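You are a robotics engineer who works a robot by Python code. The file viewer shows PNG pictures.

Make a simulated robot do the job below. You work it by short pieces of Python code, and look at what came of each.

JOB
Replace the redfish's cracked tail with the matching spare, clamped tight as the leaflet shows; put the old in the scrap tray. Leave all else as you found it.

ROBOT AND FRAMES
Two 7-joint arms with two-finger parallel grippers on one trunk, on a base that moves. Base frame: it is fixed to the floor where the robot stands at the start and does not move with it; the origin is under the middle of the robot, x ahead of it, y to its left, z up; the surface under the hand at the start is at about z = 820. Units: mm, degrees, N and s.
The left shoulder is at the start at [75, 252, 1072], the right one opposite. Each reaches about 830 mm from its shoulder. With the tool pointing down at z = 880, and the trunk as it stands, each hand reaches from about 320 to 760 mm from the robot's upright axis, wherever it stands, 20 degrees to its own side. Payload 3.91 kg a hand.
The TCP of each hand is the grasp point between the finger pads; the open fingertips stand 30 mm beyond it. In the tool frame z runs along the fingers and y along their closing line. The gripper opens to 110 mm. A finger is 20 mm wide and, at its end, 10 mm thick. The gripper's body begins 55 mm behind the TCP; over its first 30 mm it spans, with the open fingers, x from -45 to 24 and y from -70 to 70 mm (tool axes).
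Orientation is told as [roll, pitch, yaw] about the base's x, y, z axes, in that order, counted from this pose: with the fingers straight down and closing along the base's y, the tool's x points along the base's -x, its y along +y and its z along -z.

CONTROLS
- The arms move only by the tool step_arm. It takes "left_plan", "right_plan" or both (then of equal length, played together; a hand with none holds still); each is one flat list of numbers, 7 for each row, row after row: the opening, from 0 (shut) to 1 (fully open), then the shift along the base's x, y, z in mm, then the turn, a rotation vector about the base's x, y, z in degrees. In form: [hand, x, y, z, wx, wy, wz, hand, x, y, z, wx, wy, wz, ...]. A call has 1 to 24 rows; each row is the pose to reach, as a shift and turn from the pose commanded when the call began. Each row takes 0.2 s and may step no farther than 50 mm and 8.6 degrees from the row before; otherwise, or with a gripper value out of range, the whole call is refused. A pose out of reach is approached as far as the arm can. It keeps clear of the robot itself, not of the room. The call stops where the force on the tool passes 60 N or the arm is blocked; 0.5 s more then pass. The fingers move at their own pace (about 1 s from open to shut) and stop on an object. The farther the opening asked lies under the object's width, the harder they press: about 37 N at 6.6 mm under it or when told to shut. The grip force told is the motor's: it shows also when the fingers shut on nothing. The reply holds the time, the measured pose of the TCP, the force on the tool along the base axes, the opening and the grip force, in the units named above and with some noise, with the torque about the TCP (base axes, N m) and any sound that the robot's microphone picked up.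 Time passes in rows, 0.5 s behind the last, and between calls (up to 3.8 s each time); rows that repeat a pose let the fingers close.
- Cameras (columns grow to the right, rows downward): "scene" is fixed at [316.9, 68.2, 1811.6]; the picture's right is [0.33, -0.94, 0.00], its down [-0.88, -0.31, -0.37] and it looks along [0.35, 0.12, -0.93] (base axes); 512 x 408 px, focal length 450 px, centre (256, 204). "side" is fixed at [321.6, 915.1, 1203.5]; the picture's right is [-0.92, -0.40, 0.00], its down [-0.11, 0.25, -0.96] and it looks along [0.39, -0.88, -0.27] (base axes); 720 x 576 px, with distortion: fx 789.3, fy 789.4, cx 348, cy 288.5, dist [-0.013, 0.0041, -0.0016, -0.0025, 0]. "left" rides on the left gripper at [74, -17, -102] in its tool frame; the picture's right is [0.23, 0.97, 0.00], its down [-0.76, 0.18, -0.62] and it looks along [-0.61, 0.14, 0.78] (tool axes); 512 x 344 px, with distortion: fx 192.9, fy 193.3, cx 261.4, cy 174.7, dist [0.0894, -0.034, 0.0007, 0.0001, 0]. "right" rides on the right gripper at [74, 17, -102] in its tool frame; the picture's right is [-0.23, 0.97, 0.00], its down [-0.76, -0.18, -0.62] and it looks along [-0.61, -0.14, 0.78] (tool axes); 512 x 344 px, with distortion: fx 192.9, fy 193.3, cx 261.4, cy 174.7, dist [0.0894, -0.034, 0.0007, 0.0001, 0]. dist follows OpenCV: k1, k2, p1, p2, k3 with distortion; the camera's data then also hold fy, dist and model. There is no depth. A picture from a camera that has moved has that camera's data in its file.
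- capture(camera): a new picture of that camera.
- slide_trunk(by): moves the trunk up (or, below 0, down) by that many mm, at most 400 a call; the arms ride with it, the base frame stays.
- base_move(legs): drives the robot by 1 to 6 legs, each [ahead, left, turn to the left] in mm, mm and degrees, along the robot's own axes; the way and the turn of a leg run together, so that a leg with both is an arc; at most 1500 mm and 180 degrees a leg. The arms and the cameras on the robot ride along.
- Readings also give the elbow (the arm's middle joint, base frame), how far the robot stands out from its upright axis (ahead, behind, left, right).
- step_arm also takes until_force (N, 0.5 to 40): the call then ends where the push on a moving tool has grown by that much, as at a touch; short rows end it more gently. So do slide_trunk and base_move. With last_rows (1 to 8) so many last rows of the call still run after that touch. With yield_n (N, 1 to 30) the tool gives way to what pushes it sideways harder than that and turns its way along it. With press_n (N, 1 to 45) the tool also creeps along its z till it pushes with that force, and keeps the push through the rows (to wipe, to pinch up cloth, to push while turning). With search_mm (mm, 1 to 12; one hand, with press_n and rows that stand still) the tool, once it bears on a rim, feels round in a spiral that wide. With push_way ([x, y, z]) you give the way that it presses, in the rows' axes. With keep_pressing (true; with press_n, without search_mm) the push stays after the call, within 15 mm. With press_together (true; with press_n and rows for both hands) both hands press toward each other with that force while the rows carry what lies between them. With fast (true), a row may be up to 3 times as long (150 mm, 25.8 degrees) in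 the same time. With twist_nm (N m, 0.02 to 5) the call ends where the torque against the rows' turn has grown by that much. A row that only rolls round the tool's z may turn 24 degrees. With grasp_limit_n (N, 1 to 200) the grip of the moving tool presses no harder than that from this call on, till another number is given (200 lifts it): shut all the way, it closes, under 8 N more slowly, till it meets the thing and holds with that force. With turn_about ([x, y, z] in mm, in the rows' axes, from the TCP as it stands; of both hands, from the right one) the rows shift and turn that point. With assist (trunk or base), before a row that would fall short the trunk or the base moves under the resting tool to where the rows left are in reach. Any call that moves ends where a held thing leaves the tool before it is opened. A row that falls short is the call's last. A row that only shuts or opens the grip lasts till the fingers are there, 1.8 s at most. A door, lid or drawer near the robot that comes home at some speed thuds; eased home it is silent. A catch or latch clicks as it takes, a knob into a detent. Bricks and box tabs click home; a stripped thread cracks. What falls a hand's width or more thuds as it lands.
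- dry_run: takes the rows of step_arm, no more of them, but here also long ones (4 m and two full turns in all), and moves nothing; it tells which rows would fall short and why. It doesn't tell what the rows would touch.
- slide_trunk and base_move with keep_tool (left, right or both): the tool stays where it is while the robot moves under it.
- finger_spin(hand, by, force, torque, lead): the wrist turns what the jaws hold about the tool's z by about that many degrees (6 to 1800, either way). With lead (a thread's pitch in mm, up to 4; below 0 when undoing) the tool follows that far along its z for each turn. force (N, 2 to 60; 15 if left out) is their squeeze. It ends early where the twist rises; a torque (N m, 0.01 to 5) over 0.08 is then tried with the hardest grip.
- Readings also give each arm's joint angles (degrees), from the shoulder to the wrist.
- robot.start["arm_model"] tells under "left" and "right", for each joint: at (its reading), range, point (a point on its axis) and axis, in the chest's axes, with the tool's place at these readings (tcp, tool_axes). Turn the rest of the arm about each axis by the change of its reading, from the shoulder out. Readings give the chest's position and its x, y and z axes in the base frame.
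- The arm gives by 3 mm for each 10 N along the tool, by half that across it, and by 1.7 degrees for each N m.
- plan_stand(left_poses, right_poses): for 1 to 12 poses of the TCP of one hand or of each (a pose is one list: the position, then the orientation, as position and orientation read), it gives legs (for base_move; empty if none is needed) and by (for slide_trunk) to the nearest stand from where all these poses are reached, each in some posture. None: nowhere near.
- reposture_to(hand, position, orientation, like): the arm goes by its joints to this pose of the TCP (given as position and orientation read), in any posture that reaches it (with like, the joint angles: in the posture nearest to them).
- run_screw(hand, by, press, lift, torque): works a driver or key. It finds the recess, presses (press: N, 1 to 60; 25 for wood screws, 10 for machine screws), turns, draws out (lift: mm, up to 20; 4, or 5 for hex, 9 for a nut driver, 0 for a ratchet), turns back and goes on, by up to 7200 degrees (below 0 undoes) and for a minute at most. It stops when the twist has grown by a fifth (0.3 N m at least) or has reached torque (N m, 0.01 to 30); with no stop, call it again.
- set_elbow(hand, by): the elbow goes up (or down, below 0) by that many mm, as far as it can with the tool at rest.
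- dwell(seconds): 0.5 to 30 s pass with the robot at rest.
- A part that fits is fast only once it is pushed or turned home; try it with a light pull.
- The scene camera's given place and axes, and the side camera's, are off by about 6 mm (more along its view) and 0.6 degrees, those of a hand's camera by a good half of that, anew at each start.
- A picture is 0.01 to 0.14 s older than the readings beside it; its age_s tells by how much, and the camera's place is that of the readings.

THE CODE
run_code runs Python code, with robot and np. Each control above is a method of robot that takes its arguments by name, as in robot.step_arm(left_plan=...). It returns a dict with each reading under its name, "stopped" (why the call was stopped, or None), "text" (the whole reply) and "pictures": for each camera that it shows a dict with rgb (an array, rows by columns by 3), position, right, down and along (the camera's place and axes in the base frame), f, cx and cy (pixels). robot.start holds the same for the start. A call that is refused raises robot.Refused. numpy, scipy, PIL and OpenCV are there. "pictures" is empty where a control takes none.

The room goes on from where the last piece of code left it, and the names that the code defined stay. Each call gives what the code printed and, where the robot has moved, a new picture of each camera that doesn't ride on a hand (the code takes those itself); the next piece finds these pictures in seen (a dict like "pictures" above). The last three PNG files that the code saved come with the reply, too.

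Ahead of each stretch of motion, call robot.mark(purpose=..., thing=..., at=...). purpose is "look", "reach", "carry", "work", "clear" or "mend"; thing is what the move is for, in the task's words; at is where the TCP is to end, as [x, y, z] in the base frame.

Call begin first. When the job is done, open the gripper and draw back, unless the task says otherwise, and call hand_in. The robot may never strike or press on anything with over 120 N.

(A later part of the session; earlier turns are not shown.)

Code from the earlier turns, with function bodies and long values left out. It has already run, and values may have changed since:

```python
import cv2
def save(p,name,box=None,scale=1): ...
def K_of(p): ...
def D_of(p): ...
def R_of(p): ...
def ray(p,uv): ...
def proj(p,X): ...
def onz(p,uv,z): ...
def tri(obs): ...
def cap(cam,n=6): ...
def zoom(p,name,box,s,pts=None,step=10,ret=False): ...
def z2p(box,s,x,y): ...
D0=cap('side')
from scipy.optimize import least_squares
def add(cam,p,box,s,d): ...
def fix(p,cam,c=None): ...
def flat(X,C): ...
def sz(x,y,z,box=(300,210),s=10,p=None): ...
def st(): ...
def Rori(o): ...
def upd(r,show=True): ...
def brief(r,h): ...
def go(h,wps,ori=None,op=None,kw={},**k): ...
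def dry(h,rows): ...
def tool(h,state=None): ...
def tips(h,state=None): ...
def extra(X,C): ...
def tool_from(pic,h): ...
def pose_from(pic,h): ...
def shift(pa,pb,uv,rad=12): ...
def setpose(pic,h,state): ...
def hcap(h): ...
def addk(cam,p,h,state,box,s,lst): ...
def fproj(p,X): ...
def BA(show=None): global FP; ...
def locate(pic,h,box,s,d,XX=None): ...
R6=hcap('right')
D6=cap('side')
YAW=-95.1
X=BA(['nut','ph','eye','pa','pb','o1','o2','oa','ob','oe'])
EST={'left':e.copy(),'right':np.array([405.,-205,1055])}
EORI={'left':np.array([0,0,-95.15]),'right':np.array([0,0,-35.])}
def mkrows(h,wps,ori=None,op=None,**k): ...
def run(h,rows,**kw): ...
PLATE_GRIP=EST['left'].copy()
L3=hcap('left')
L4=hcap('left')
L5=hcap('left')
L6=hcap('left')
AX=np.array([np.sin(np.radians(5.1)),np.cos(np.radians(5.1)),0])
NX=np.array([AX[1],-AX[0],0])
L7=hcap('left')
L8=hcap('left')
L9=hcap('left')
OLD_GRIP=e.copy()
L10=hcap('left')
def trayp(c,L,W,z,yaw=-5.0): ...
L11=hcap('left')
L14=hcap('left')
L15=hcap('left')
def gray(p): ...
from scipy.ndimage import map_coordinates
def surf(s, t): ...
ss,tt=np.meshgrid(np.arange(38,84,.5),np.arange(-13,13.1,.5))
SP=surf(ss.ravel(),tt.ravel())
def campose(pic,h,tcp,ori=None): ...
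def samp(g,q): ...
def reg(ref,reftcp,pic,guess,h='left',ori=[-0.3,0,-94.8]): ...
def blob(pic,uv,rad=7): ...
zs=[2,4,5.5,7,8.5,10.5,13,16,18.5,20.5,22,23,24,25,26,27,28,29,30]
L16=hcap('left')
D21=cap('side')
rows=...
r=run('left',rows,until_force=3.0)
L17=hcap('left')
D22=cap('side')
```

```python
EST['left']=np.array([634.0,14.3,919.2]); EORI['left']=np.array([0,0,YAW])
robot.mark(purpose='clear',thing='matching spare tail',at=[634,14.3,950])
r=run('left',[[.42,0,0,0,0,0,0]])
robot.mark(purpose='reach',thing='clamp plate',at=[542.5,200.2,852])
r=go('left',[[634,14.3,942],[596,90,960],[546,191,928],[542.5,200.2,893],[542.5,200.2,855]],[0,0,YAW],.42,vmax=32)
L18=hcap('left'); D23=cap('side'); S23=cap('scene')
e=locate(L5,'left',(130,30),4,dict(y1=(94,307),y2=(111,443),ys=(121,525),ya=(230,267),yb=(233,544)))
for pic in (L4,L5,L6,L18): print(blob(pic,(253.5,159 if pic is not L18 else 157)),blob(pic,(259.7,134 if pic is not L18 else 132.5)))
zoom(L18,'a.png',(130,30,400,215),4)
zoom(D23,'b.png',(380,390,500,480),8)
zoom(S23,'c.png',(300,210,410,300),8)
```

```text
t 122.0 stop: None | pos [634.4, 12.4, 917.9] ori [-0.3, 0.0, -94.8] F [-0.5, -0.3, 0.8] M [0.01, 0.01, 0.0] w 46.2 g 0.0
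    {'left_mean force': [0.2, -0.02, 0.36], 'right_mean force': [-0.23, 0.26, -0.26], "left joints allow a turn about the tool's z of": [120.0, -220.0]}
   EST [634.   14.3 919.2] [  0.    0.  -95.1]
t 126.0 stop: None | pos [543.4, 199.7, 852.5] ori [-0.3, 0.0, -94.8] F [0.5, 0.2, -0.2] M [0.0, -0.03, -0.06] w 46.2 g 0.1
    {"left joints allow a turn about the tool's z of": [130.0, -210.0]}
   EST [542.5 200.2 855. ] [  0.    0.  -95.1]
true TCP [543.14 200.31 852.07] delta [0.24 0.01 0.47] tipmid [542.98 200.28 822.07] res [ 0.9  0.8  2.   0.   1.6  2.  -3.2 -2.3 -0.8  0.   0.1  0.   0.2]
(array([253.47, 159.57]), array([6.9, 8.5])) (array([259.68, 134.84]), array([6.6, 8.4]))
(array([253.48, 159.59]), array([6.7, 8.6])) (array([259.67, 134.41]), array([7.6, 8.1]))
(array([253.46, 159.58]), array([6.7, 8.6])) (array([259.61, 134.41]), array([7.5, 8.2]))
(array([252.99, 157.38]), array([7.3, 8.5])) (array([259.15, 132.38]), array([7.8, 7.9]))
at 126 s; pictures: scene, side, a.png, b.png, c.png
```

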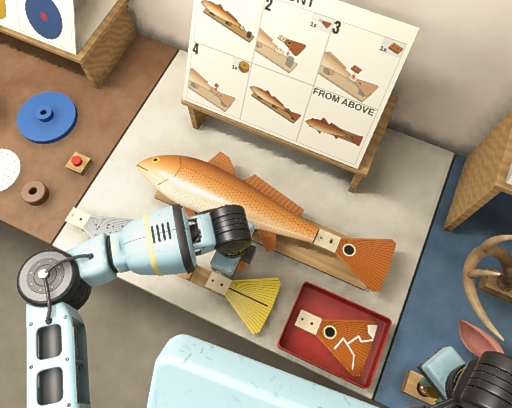

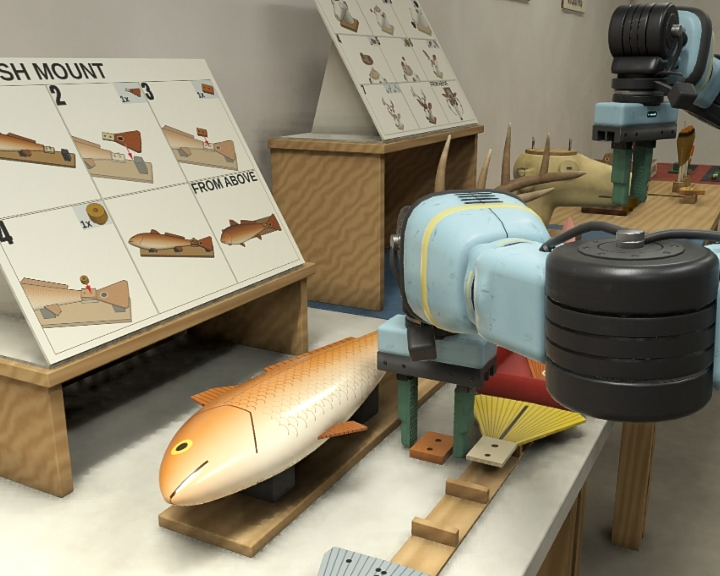

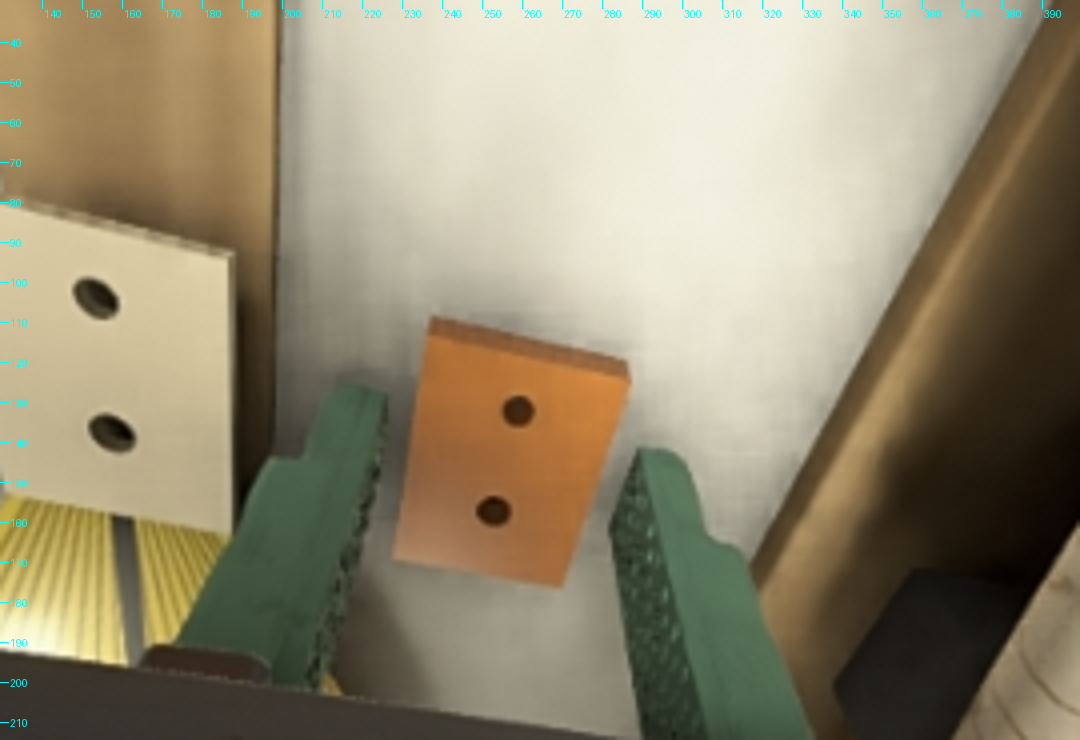

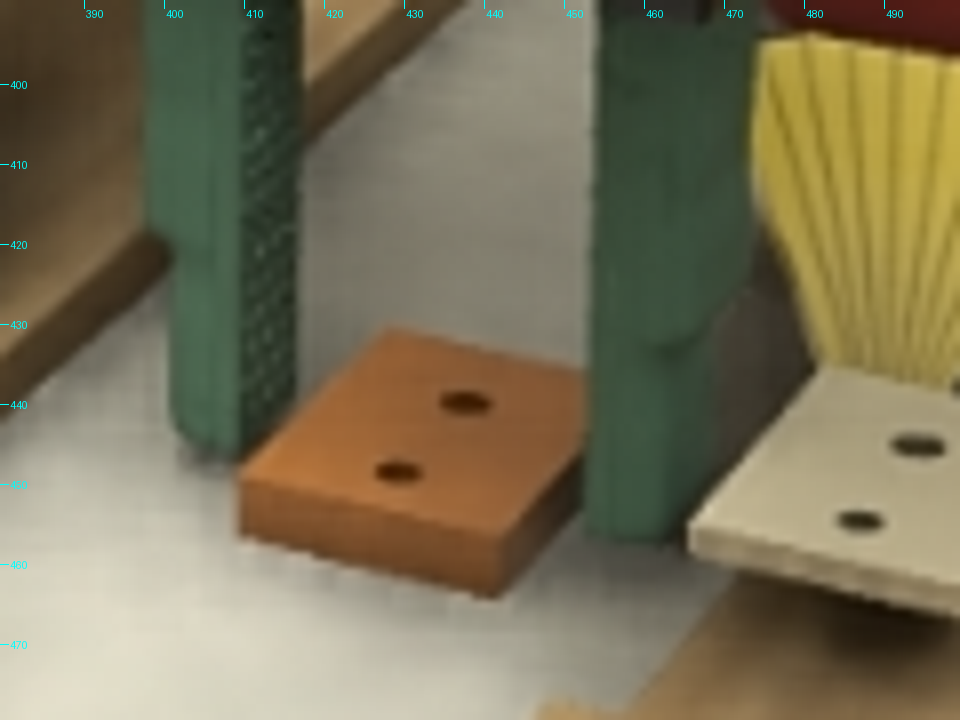

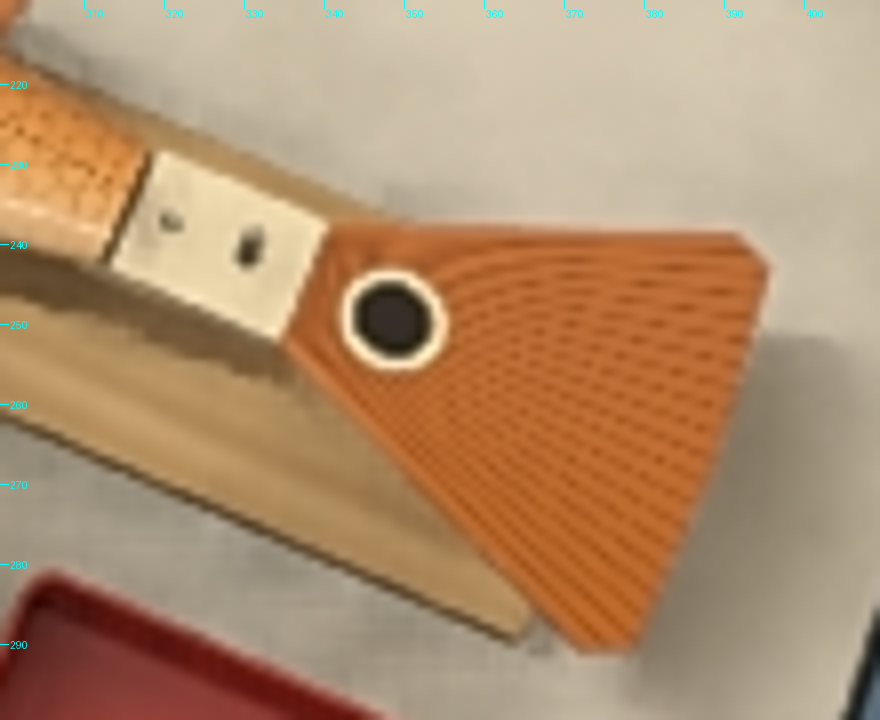

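```python
r=run('left',[[.38,-.4,.3,-1.2,0,0,0],[0,-.4,.3,-1.2,0,0,0],[0,-.4,.3,-1.2,0,0,0]],grasp_limit_n=30)
L19=hcap('left'); D24=cap('side')
# shift of the hand against the pose in which the plate was set down
Q=campose(L5,'left',e,[-0.3,0,-94.8]); 
f5=[blob(L5,(253.5,159.5))[0],blob(L5,(259.7,134.4))[0]]; f19=[blob(L19,(253.5,159))[0],blob(L19,(259.7,134))[0]]
P3=[onz(Q,u,830.3) for u in f5]
for u in [(153,106.3),(157.3,140.3),(187,96),(188,165.5)]:
    P3.append(onz(Q,u,841.3)); f19.append(np.array(u)+shift(L5,L19,u,7))
o=least_squares(lambda d: np.concatenate([fproj(campose(L19,'left',e+d,[-0.3,0,-94.8]),p)-u for p,u in zip(P3,f19)]),np.zeros(3)); DG=o.x; print('grip change',DG,o.fun.round(2))
PT=np.array([635.09,23.5,924.8])+DG
ok=33<r['left_gripper_width']<37.5 and np.linalg.norm(r['left_contact_force'])<8 and np.linalg.norm(DG)<3
if ok:
    EST['left']=e+DG+[-.6,.3,0]
    robot.mark(purpose='carry',thing='clamp plate',at=list(PT))
    p=EST['left']
    r=go('left',[p+[0,0,42],[547,188,932],[598,88,964],[631,29,959],[PT[0],PT[1],945.5]],[0,0,YAW],0,vmax=30)
L20=hcap('left'); D25=cap('side')
print('target',PT,'now',reg(L9,OLD_GRIP,L20,EST['left']),'L4',reg(L9,OLD_GRIP,L4,PLATE_GRIP+[0,0,26]))
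for pic in (L19,L20): print(blob(pic,(253.5,159)),blob(pic,(259.7,134)))
zoom(L20,'a.png',(170,70,350,215),5)
zoom(D25,'b.png',(370,270,470,350),11)
```

```text
t 127.1 stop: None | pos [542.4, 200.2, 853.1] ori [-0.3, 0.0, -94.8] F [-0.3, 0.0, 0.6] M [0.01, -0.03, 0.0] w 35.2 g 27.8
    {'left_mean force': [-0.13, 0.47, 0.03], 'right_mean force': [0.01, 0.36, -0.34], "left joints allow a turn about the tool's z of": [130.0, -210.0]}
   EST [542.1 200.5 853.8] [  0.    0.  -95.1]
grip change [0.12 0.54 1.23] [-0.09  0.07 -0.14  0.06 -0.14 -0.08 -0.1  -0.17  0.2   0.03  0.25  0.13]
t 130.9 stop: None | pos [634.8, 22.7, 944.3] ori [-0.3, 0.0, -94.9] F [0.9, 0.1, 0.3] M [-0.01, -0.02, -0.01] w 35.2 g 28.0
    {"left joints allow a turn about the tool's z of": [120.0, -220.0]}
   EST [635.21  24.04 945.5 ] [  0.    0.  -95.1]
target [635.21  24.04 926.03] now (array([633.89,  24.2 , 945.76]), np.float32(0.931)) L4 (array([635.52,  24.19, 950.92]), np.float32(0.93))
(array([253.4 , 159.17]), array([7. , 8.5])) (array([259.55, 134.21]), array([7.3, 8. ]))
(array([253.39, 159.35]), array([6.5, 8.6])) (array([259.5 , 134.23]), array([7.3, 7.9]))
at 131 s; pictures: scene, side, a.png, b.png
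```

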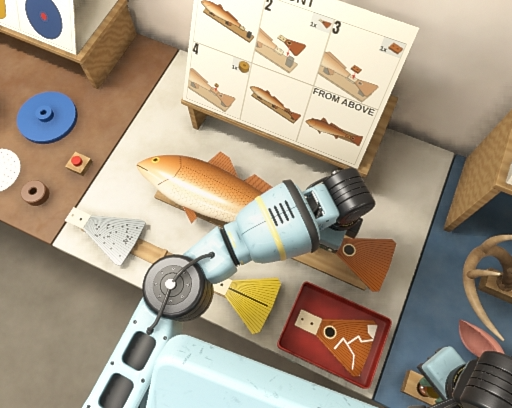

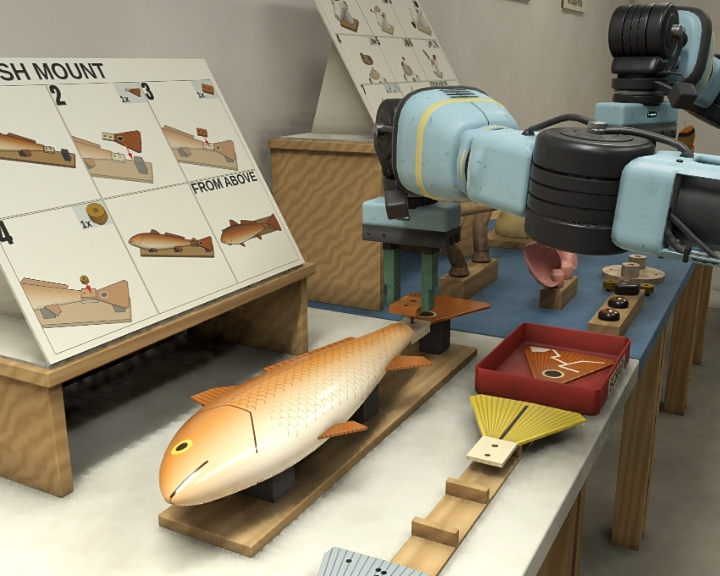

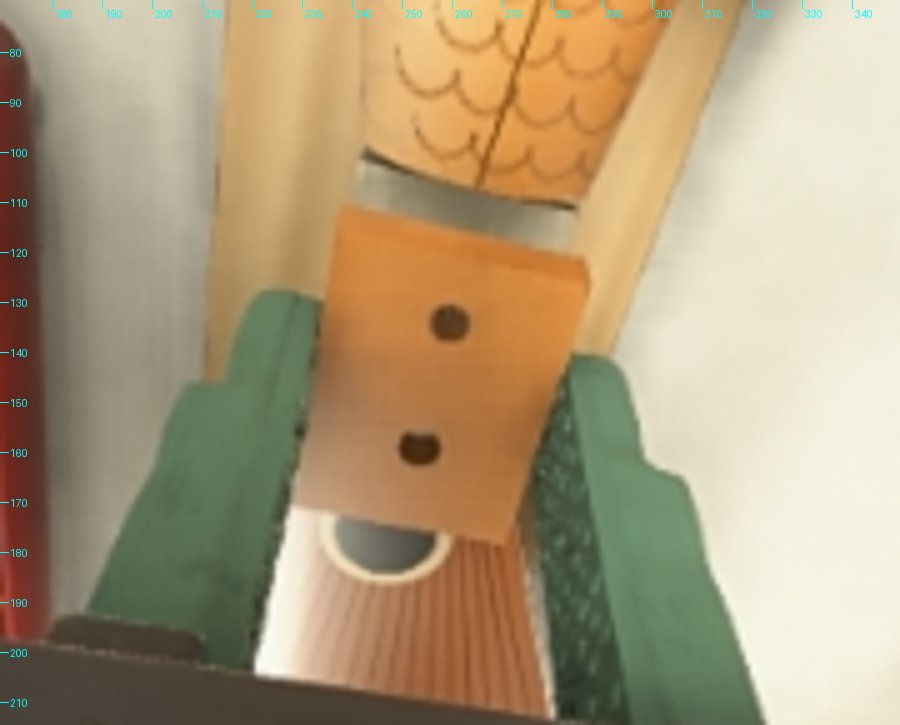

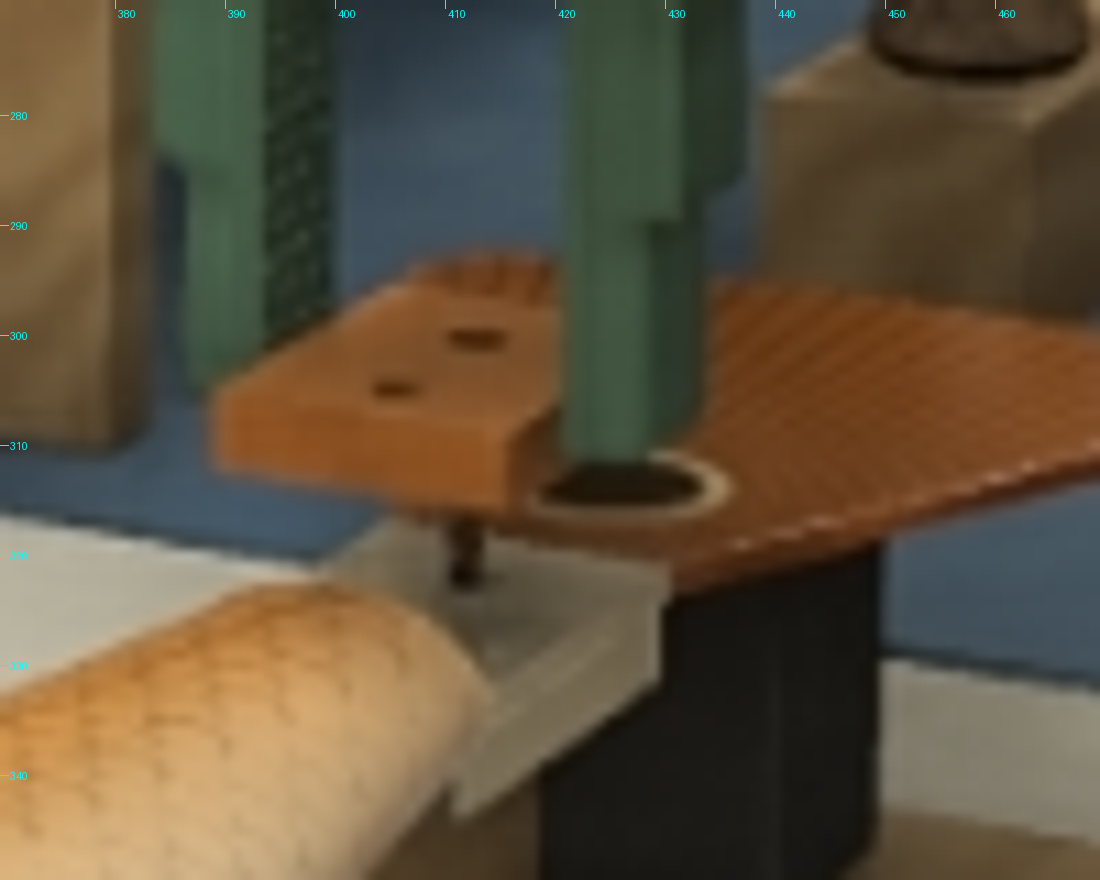

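```python
rows=[[0,.9,-.2,-.3,0,0,0]]+[[0,1.2,-.2,-z,0,0,0] for z in [1,2,3,4.5,6.5,9,12,14.5,16.5,18,19,20,21,22,23,24]]
r=run('left',rows,until_force=3.0)
L21=hcap('left'); D26=cap('side')
print('target',PT,reg(L9,OLD_GRIP,L21,r['left_position']))
zoom(L21,'a.png',(170,70,350,215),6)
zoom(D26,'b.png',(370,270,470,350),11)
```

```text
t 134.6 stop: stopped in row 16 (left hand): the force on the tool changed by as much as was asked; the commanded pose now lies on the row's line, as far along as the tool got | pos [637.2, 21.0, 924.6] ori [-0.3, -0.2, -94.7] F [0.1, -0.4, 0.4] M [-0.01, 0.0, 0.04] w 35.2 g 28.0
    {"left joints allow a turn about the tool's z of": [120.0, -220.0], 'stopped in row 16 (left hand)': "the force on the tool changed by as much as was asked; the commanded pose now lies on the row's line, as far along as the tool got"}
   (EST from reading)
   EST [637.2  21.  924.6] [ -0.3  -0.2 -94.7]
target [635.21  24.04 926.03] (array([635.49,  23.39, 925.67]), np.float32(0.955))
at 135 s; pictures: scene, side, a.png, b.png
```

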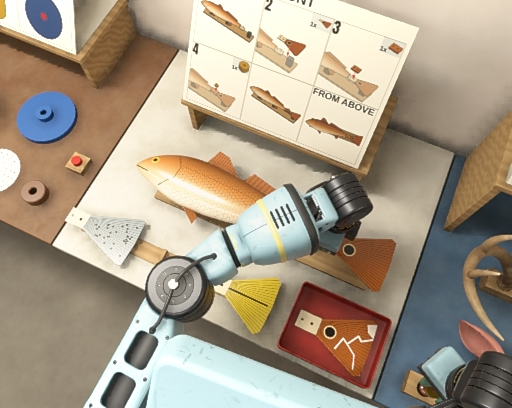

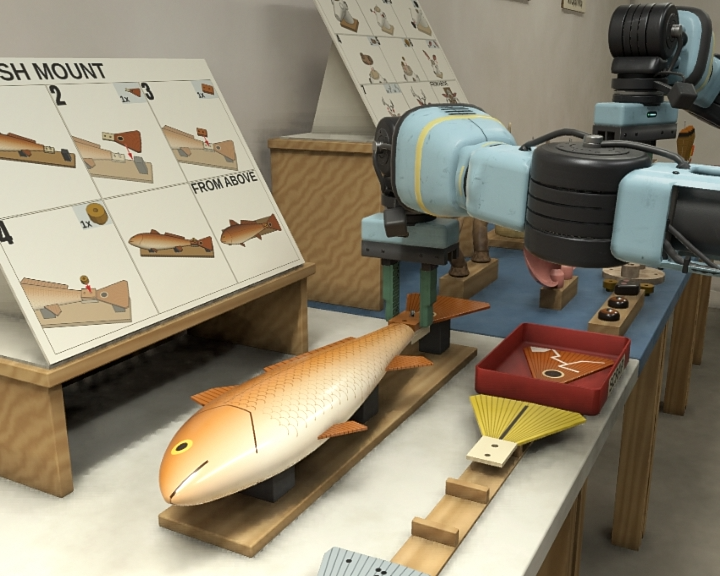

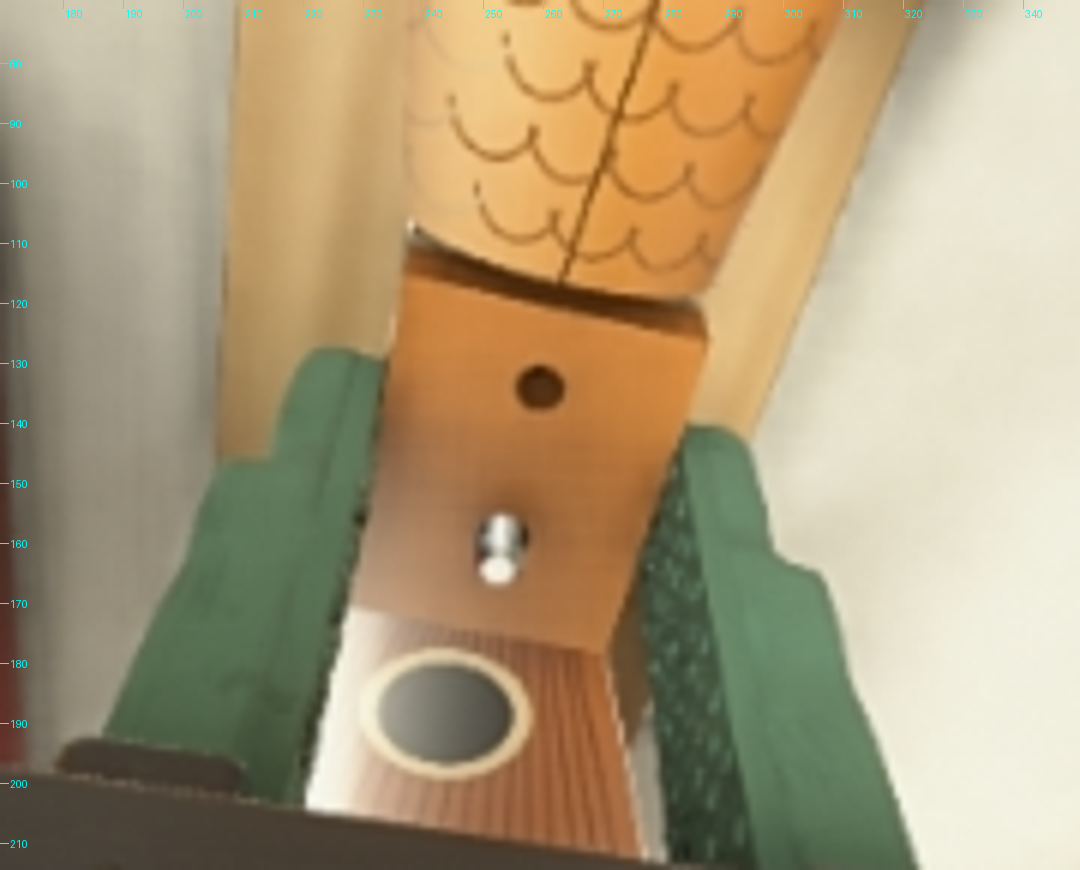

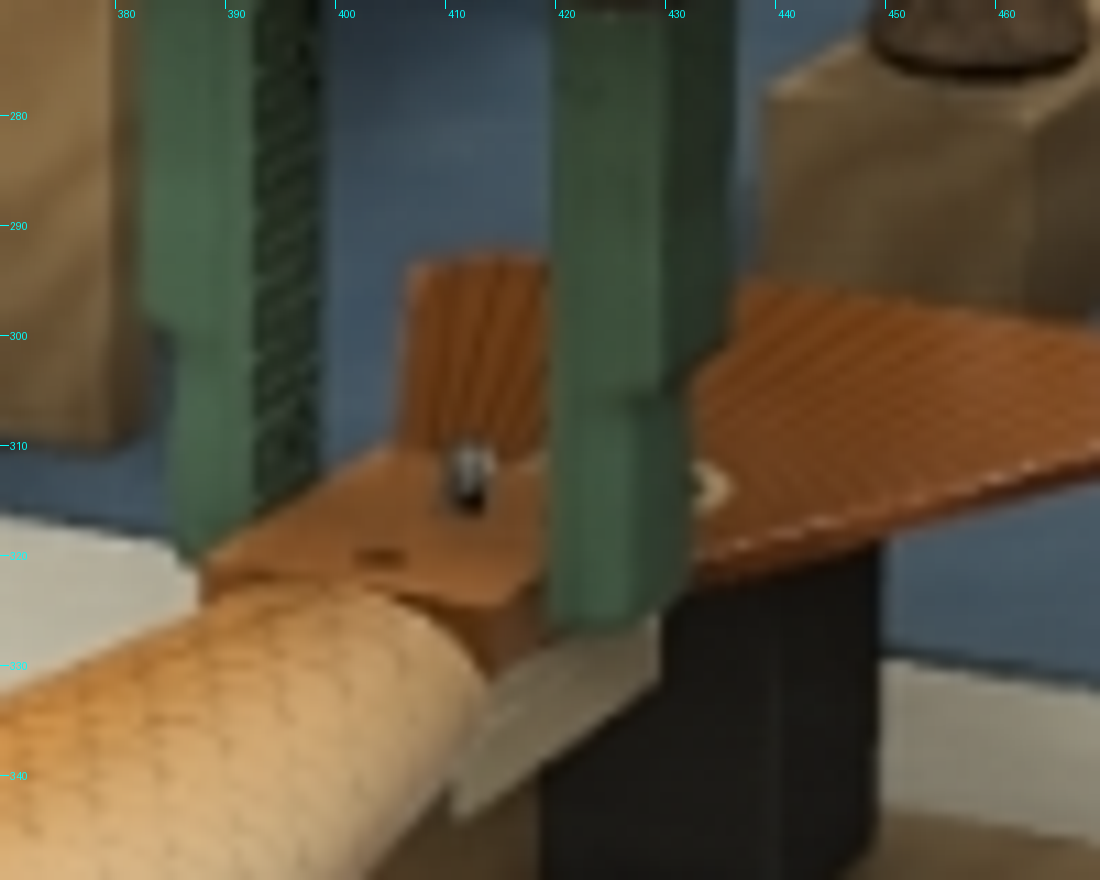

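```python
EST['left']=np.array([635.5,22.8,925.0]); EORI['left']=np.array([0,0,YAW])
robot.mark(purpose='clear',thing='clamp plate',at=[400,190,1085])
r=run('left',[[.44,0,0,0,0,0,0]])
rows=mkrows('left',[[635.5,22.8,955],[540,90,1030],[400,190,1085]],[0,0,-45],1.0,rotspan=(.3,1),opspan=(.3,.9),vmax=38); dry('left',rows)
r=run('left',rows)
D27=cap('side'); S27=cap('scene')
robot.mark(purpose='carry',thing='thumb nut',at=[634.5,14.6,945])
rows=mkrows('right',[[520,-78,1030],[626,9,982],[634.5,14.6,953]],[0.2,-0.1,15.1],0,rotspan=(0,.85),vmax=32); dry('right',rows)
r=run('right',rows)
R8=hcap('right'); D28=cap('side')
zoom(R8,'a.png',(170,70,350,215),6,proj(fix(R8,'right'),[X[k] for k in ['ph','eye','pa']]))
zoom(D28,'b.png',(370,260,490,350),9)
zoom(S27,'c.png',(300,210,410,300),8)
```

```text
t 135.2 stop: None | pos [637.2, 21.0, 924.5] ori [-0.3, -0.2, -94.7] F [0.1, -0.1, 0.0] M [0.02, -0.03, 0.01] w 48.1 g 0.1
    {'left_mean force': [-0.42, 0.51, 0.33], 'right_mean force': [-0.15, 0.11, -0.53], "left joints allow a turn about the tool's z of": [120.0, -220.0]}
   EST [635.5  22.8 925. ] [  0.    0.  -95.1]
every row is in reach
t 138.9 stop: None | pos [400.8, 190.2, 1084.9] ori [-0.6, -0.1, -44.8] F [-0.4, -0.9, -0.8] M [0.0, 0.0, -0.03] w 109.9 g 0.0
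    {"left joints allow a turn about the tool's z of": [200.0, -150.0]}
   EST [ 400.  190. 1085.] [  0.   0. -45.]
every row is in reach
t 142.8 stop: None | pos [634.3, 14.3, 952.0] ori [0.5, -0.2, 15.1] F [-0.2, 0.9, 0.3] M [0.0, 0.0, 0.01] w 25.1 g 18.2
    {"right joints allow a turn about the tool's z of": [320.0, -20.0]}
   EST [634.5  14.6 953. ] [ 0.2 -0.1 15.1]
at 143 s; pictures: scene, side, a.png, b.png, c.png
```

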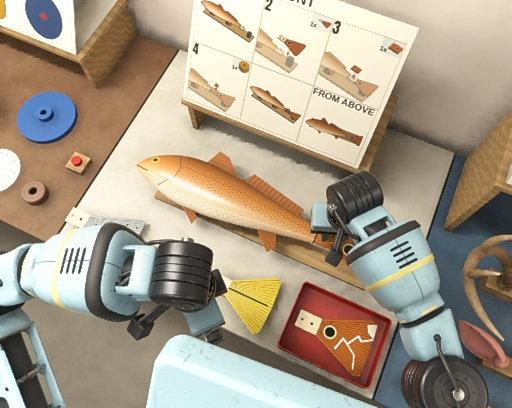

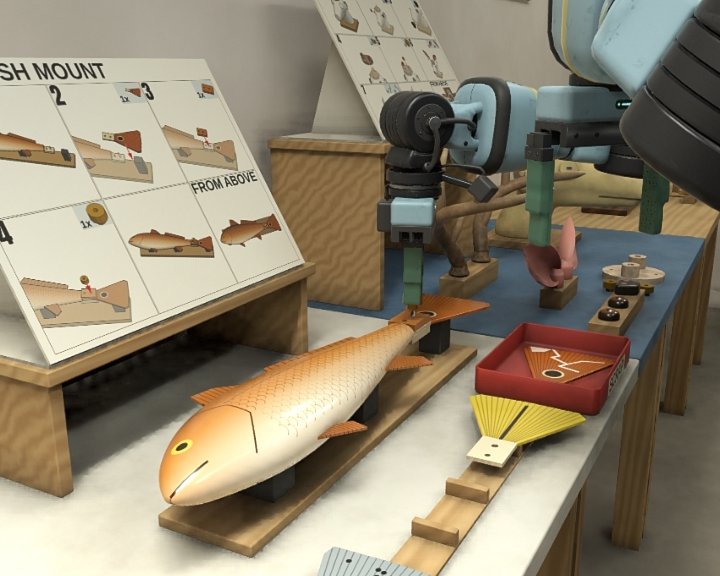

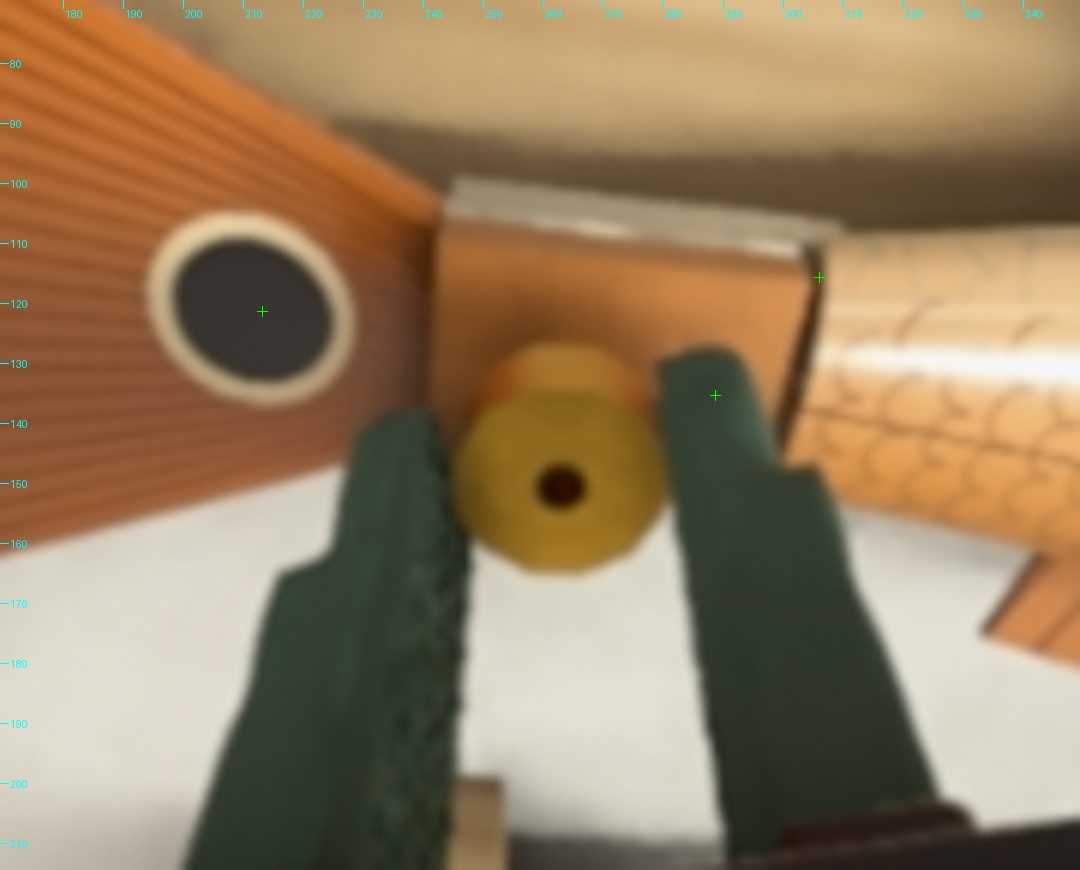

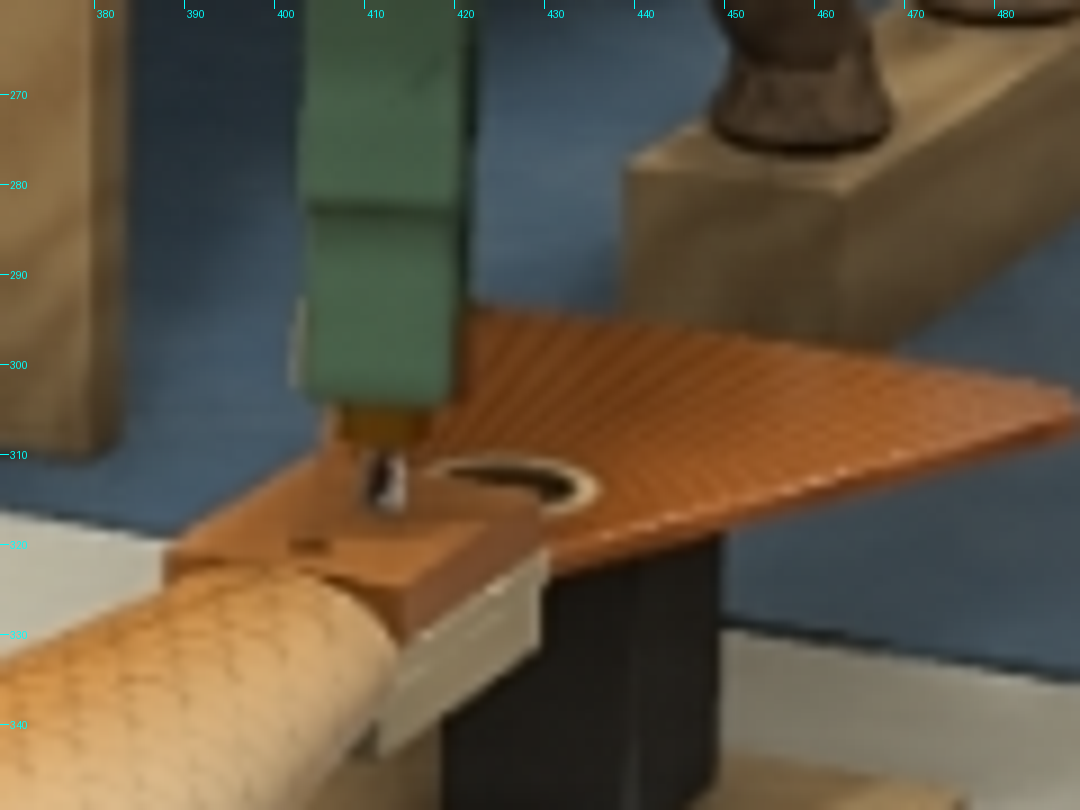

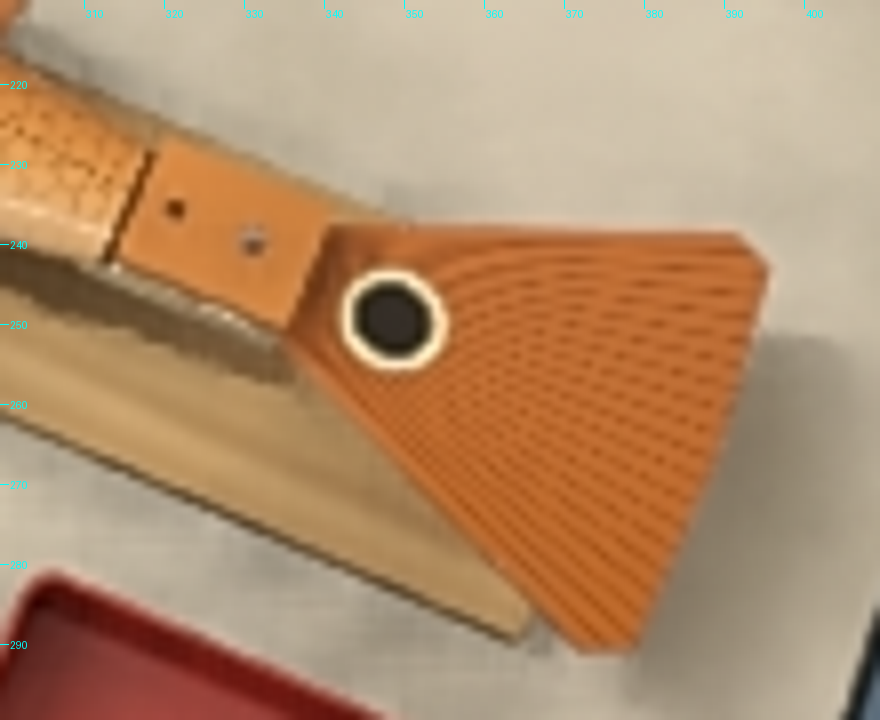

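```python
ref=np.array([634.5,14.6,949.5]); o6=[0.3,-0.2,15.1]
print(reg(R6,ref,R8,ref+[0,0,2],h='right',ori=o6))
Q=campose(R6,'right',ref,o6); P3=[];f=[]
for u,z in [((246,99.5),878),((311,107),878),((335.5,176),890),((345,163),890),((325,123),902),((320,145),903),((330,148),903),((308,150),897),((253,200),820)]:
    P3.append(onz(Q,u,z)); f.append(np.array(u)+shift(R6,R8,u,5))
o=least_squares(lambda d: np.concatenate([fproj(campose(R8,'right',ref+d,o6),p)-u for p,u in zip(P3,f)]),np.zeros(3),loss='soft_l1',f_scale=.2); print(o.x,o.fun.round(2))
print('side',shift(D6,D28,(411,285),9),shift(D6,D28,(411,238),9),'nut in hand',shift(R6,R8,(263,150),8))
# nut axis in the tool frame
Q=campose(R8,'right',ref,[0,0,0]); print([ (onz(Q,(263.2,150.5),ref[2]-30+h)-ref).round(1) for h in (8,9,10)])
```

```text
(array([632.81,  14.46, 954.23]), np.float32(0.975))
[-0.16  1.18  1.7 ] [ 0.07  0.03  0.04 -0.05 -0.03  0.63  0.17  0.28 -0.19  0.58  0.01 -0.23  0.22 -0.11 -1.09 -0.74 -0.04 -0.14]
side [ 0.75 -1.98] [ 0.38 -2.22] nut in hand [0.   0.02]
[array([ -0.3,   0.3, -22. ]), array([ -0.9,   0.4, -21. ]), array([ -1.5,   0.5, -20. ])]
at 143 s; pictures: none, as the robot has not moved
```

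```python
rows=[[0,.6,-.5,-.5,0,0,0]]+[[0,.8,-.65,-z,0,0,0] for z in np.arange(1.5,13,1.0)]
r=run('right',rows,until_force=3.0)
R9=hcap('right'); D29=cap('side')
print('side',shift(D6,D29,(411,285),9),shift(D6,D29,(411,238),9),'nut in hand',shift(R6,R9,(263,150),8))
zoom(R9,'a.png',(170,70,350,215),6)
zoom(D29,'b.png',(370,260,490,350),9)
```

```text
t 145.5 stop: stopped in row 11 (right hand): the force on the tool changed by as much as was asked; the commanded pose now lies on the row's line, as far along as the tool got | pos [634.7, 14.0, 946.2] ori [0.4, -0.2, 15.1] F [-0.2, 0.0, 0.4] M [-0.03, 0.02, 0.02] w 25.1 g 18.2
    {"right joints allow a turn about the tool's z of": [320.0, -20.0], 'stopped in row 11 (right hand)': "the force on the tool changed by as much as was asked; the commanded pose now lies on the row's line, as far along as the tool got"}
   (EST from reading)
   EST [634.7  14.  946.2] [ 0.4 -0.2 15.1]
side [0.04 3.37] [-0.31  3.55] nut in hand [-0.01 -0.18]
at 145 s; pictures: scene, side, a.png, b.png
```

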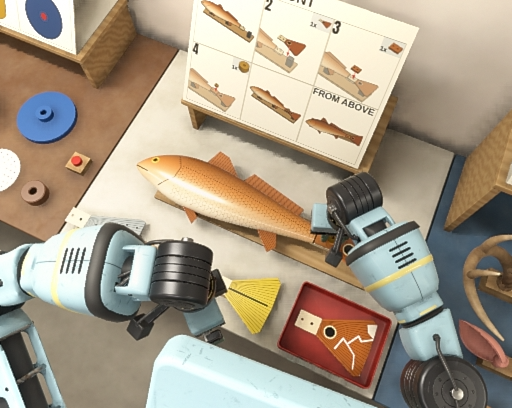

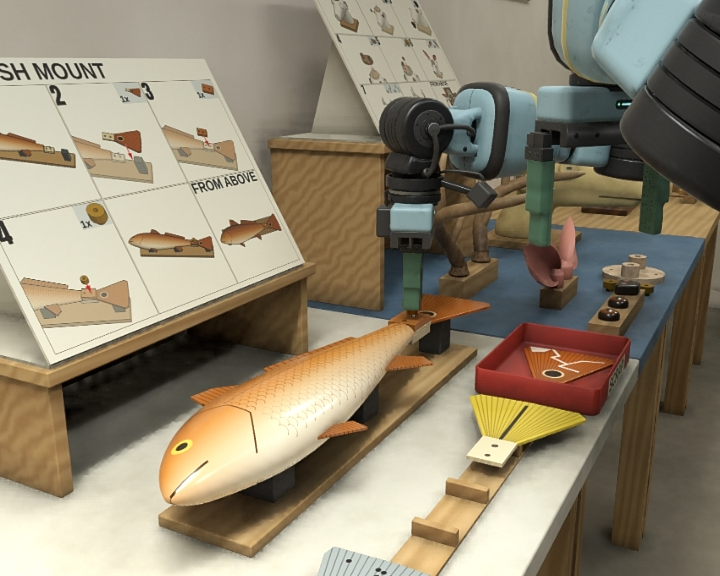

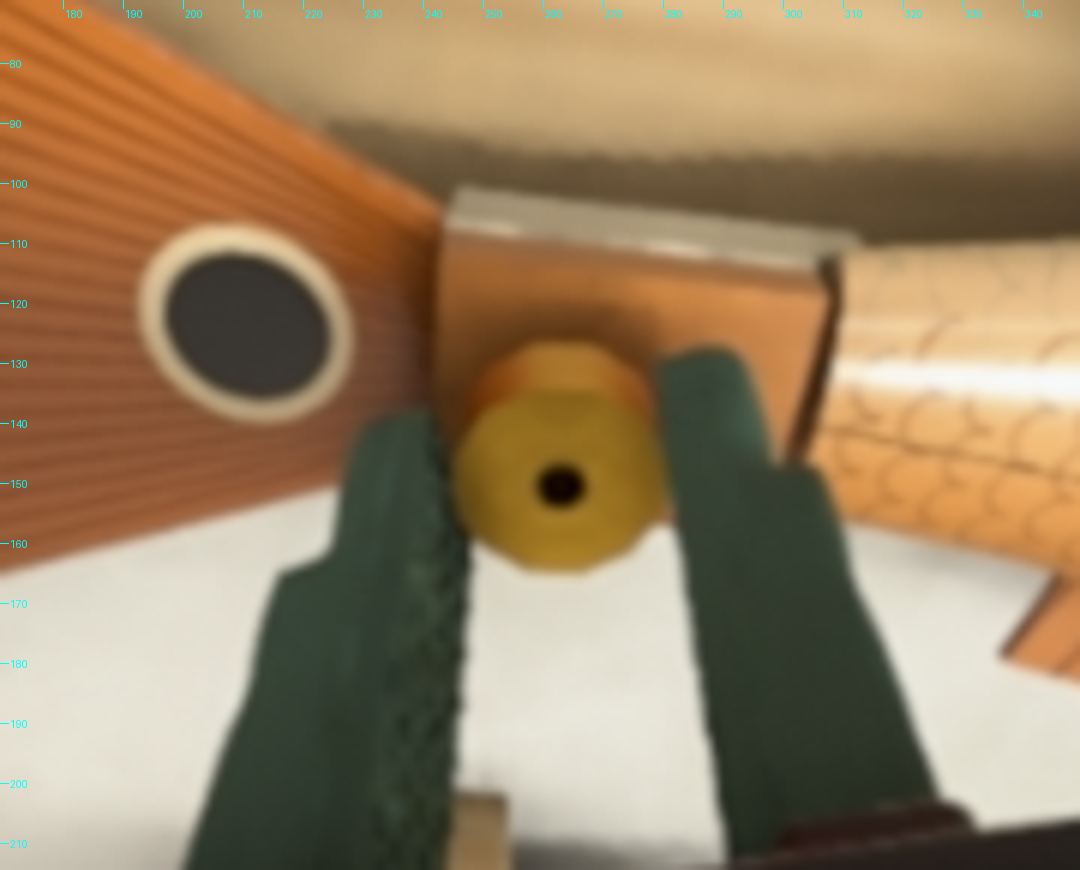

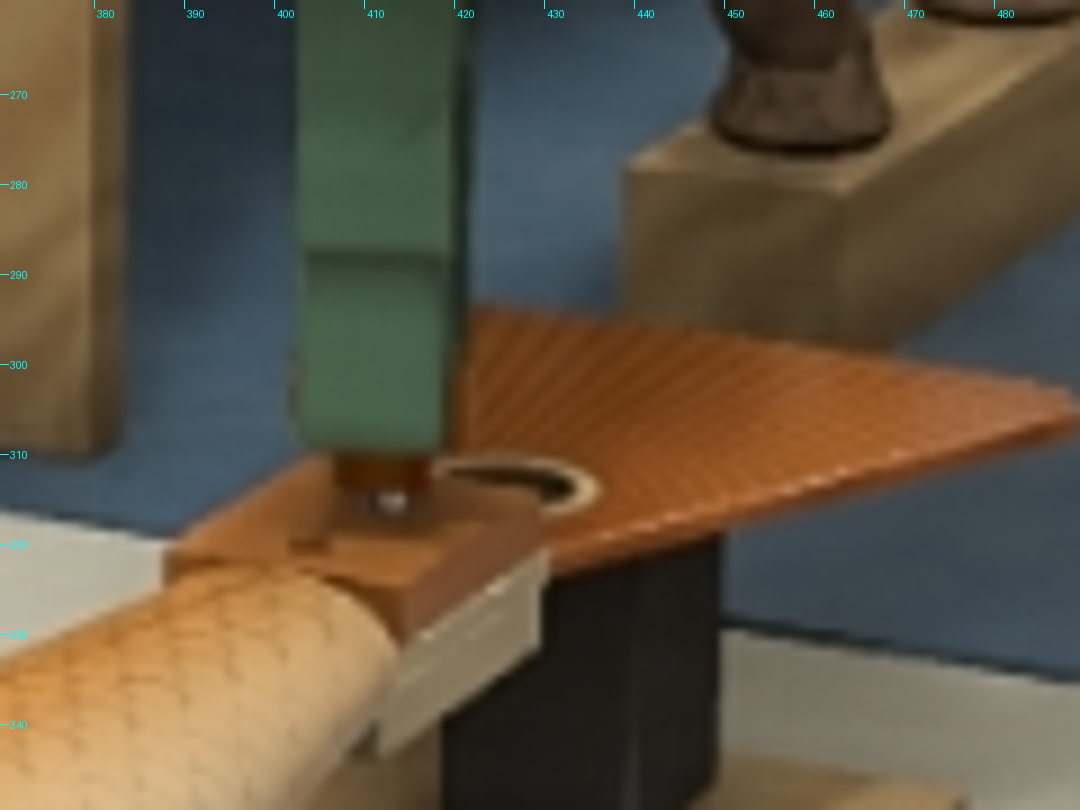

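```python
robot.mark(purpose='work',thing='thumb nut',at=[634.5,14.6,940.5])
r=upd(robot.finger_spin(hand='right',by=1800,force=20,torque=0.4,lead=1.0),False); brief(r,'right')
R10=hcap('right'); D30=cap('side')
print('nut vs start',shift(D0,D30,(412,306),7))
zoom(R10,'a.png',(170,70,350,215),6)
zoom(D30,'b.png',(370,260,490,350),9)
```

```text
t 209.1 stop: the twist at the wrist rose to the torque asked for | pos [635.7, 14.0, 940.8] ori [0.1, 0.4, -91.2] F [0.2, -0.4, 0.1] M [0.0, 0.0, 0.01] w 39.3 g 0.1
    {'left_mean force': [-0.26, -0.22, 0.06], 'right_mean force': [-0.27, 0.21, -0.3], 'fingers rolled': 1483.0, 'strokes': 11}
nut vs start [70.67 -6.26]
at 209 s; pictures: scene, side, a.png, b.png
```

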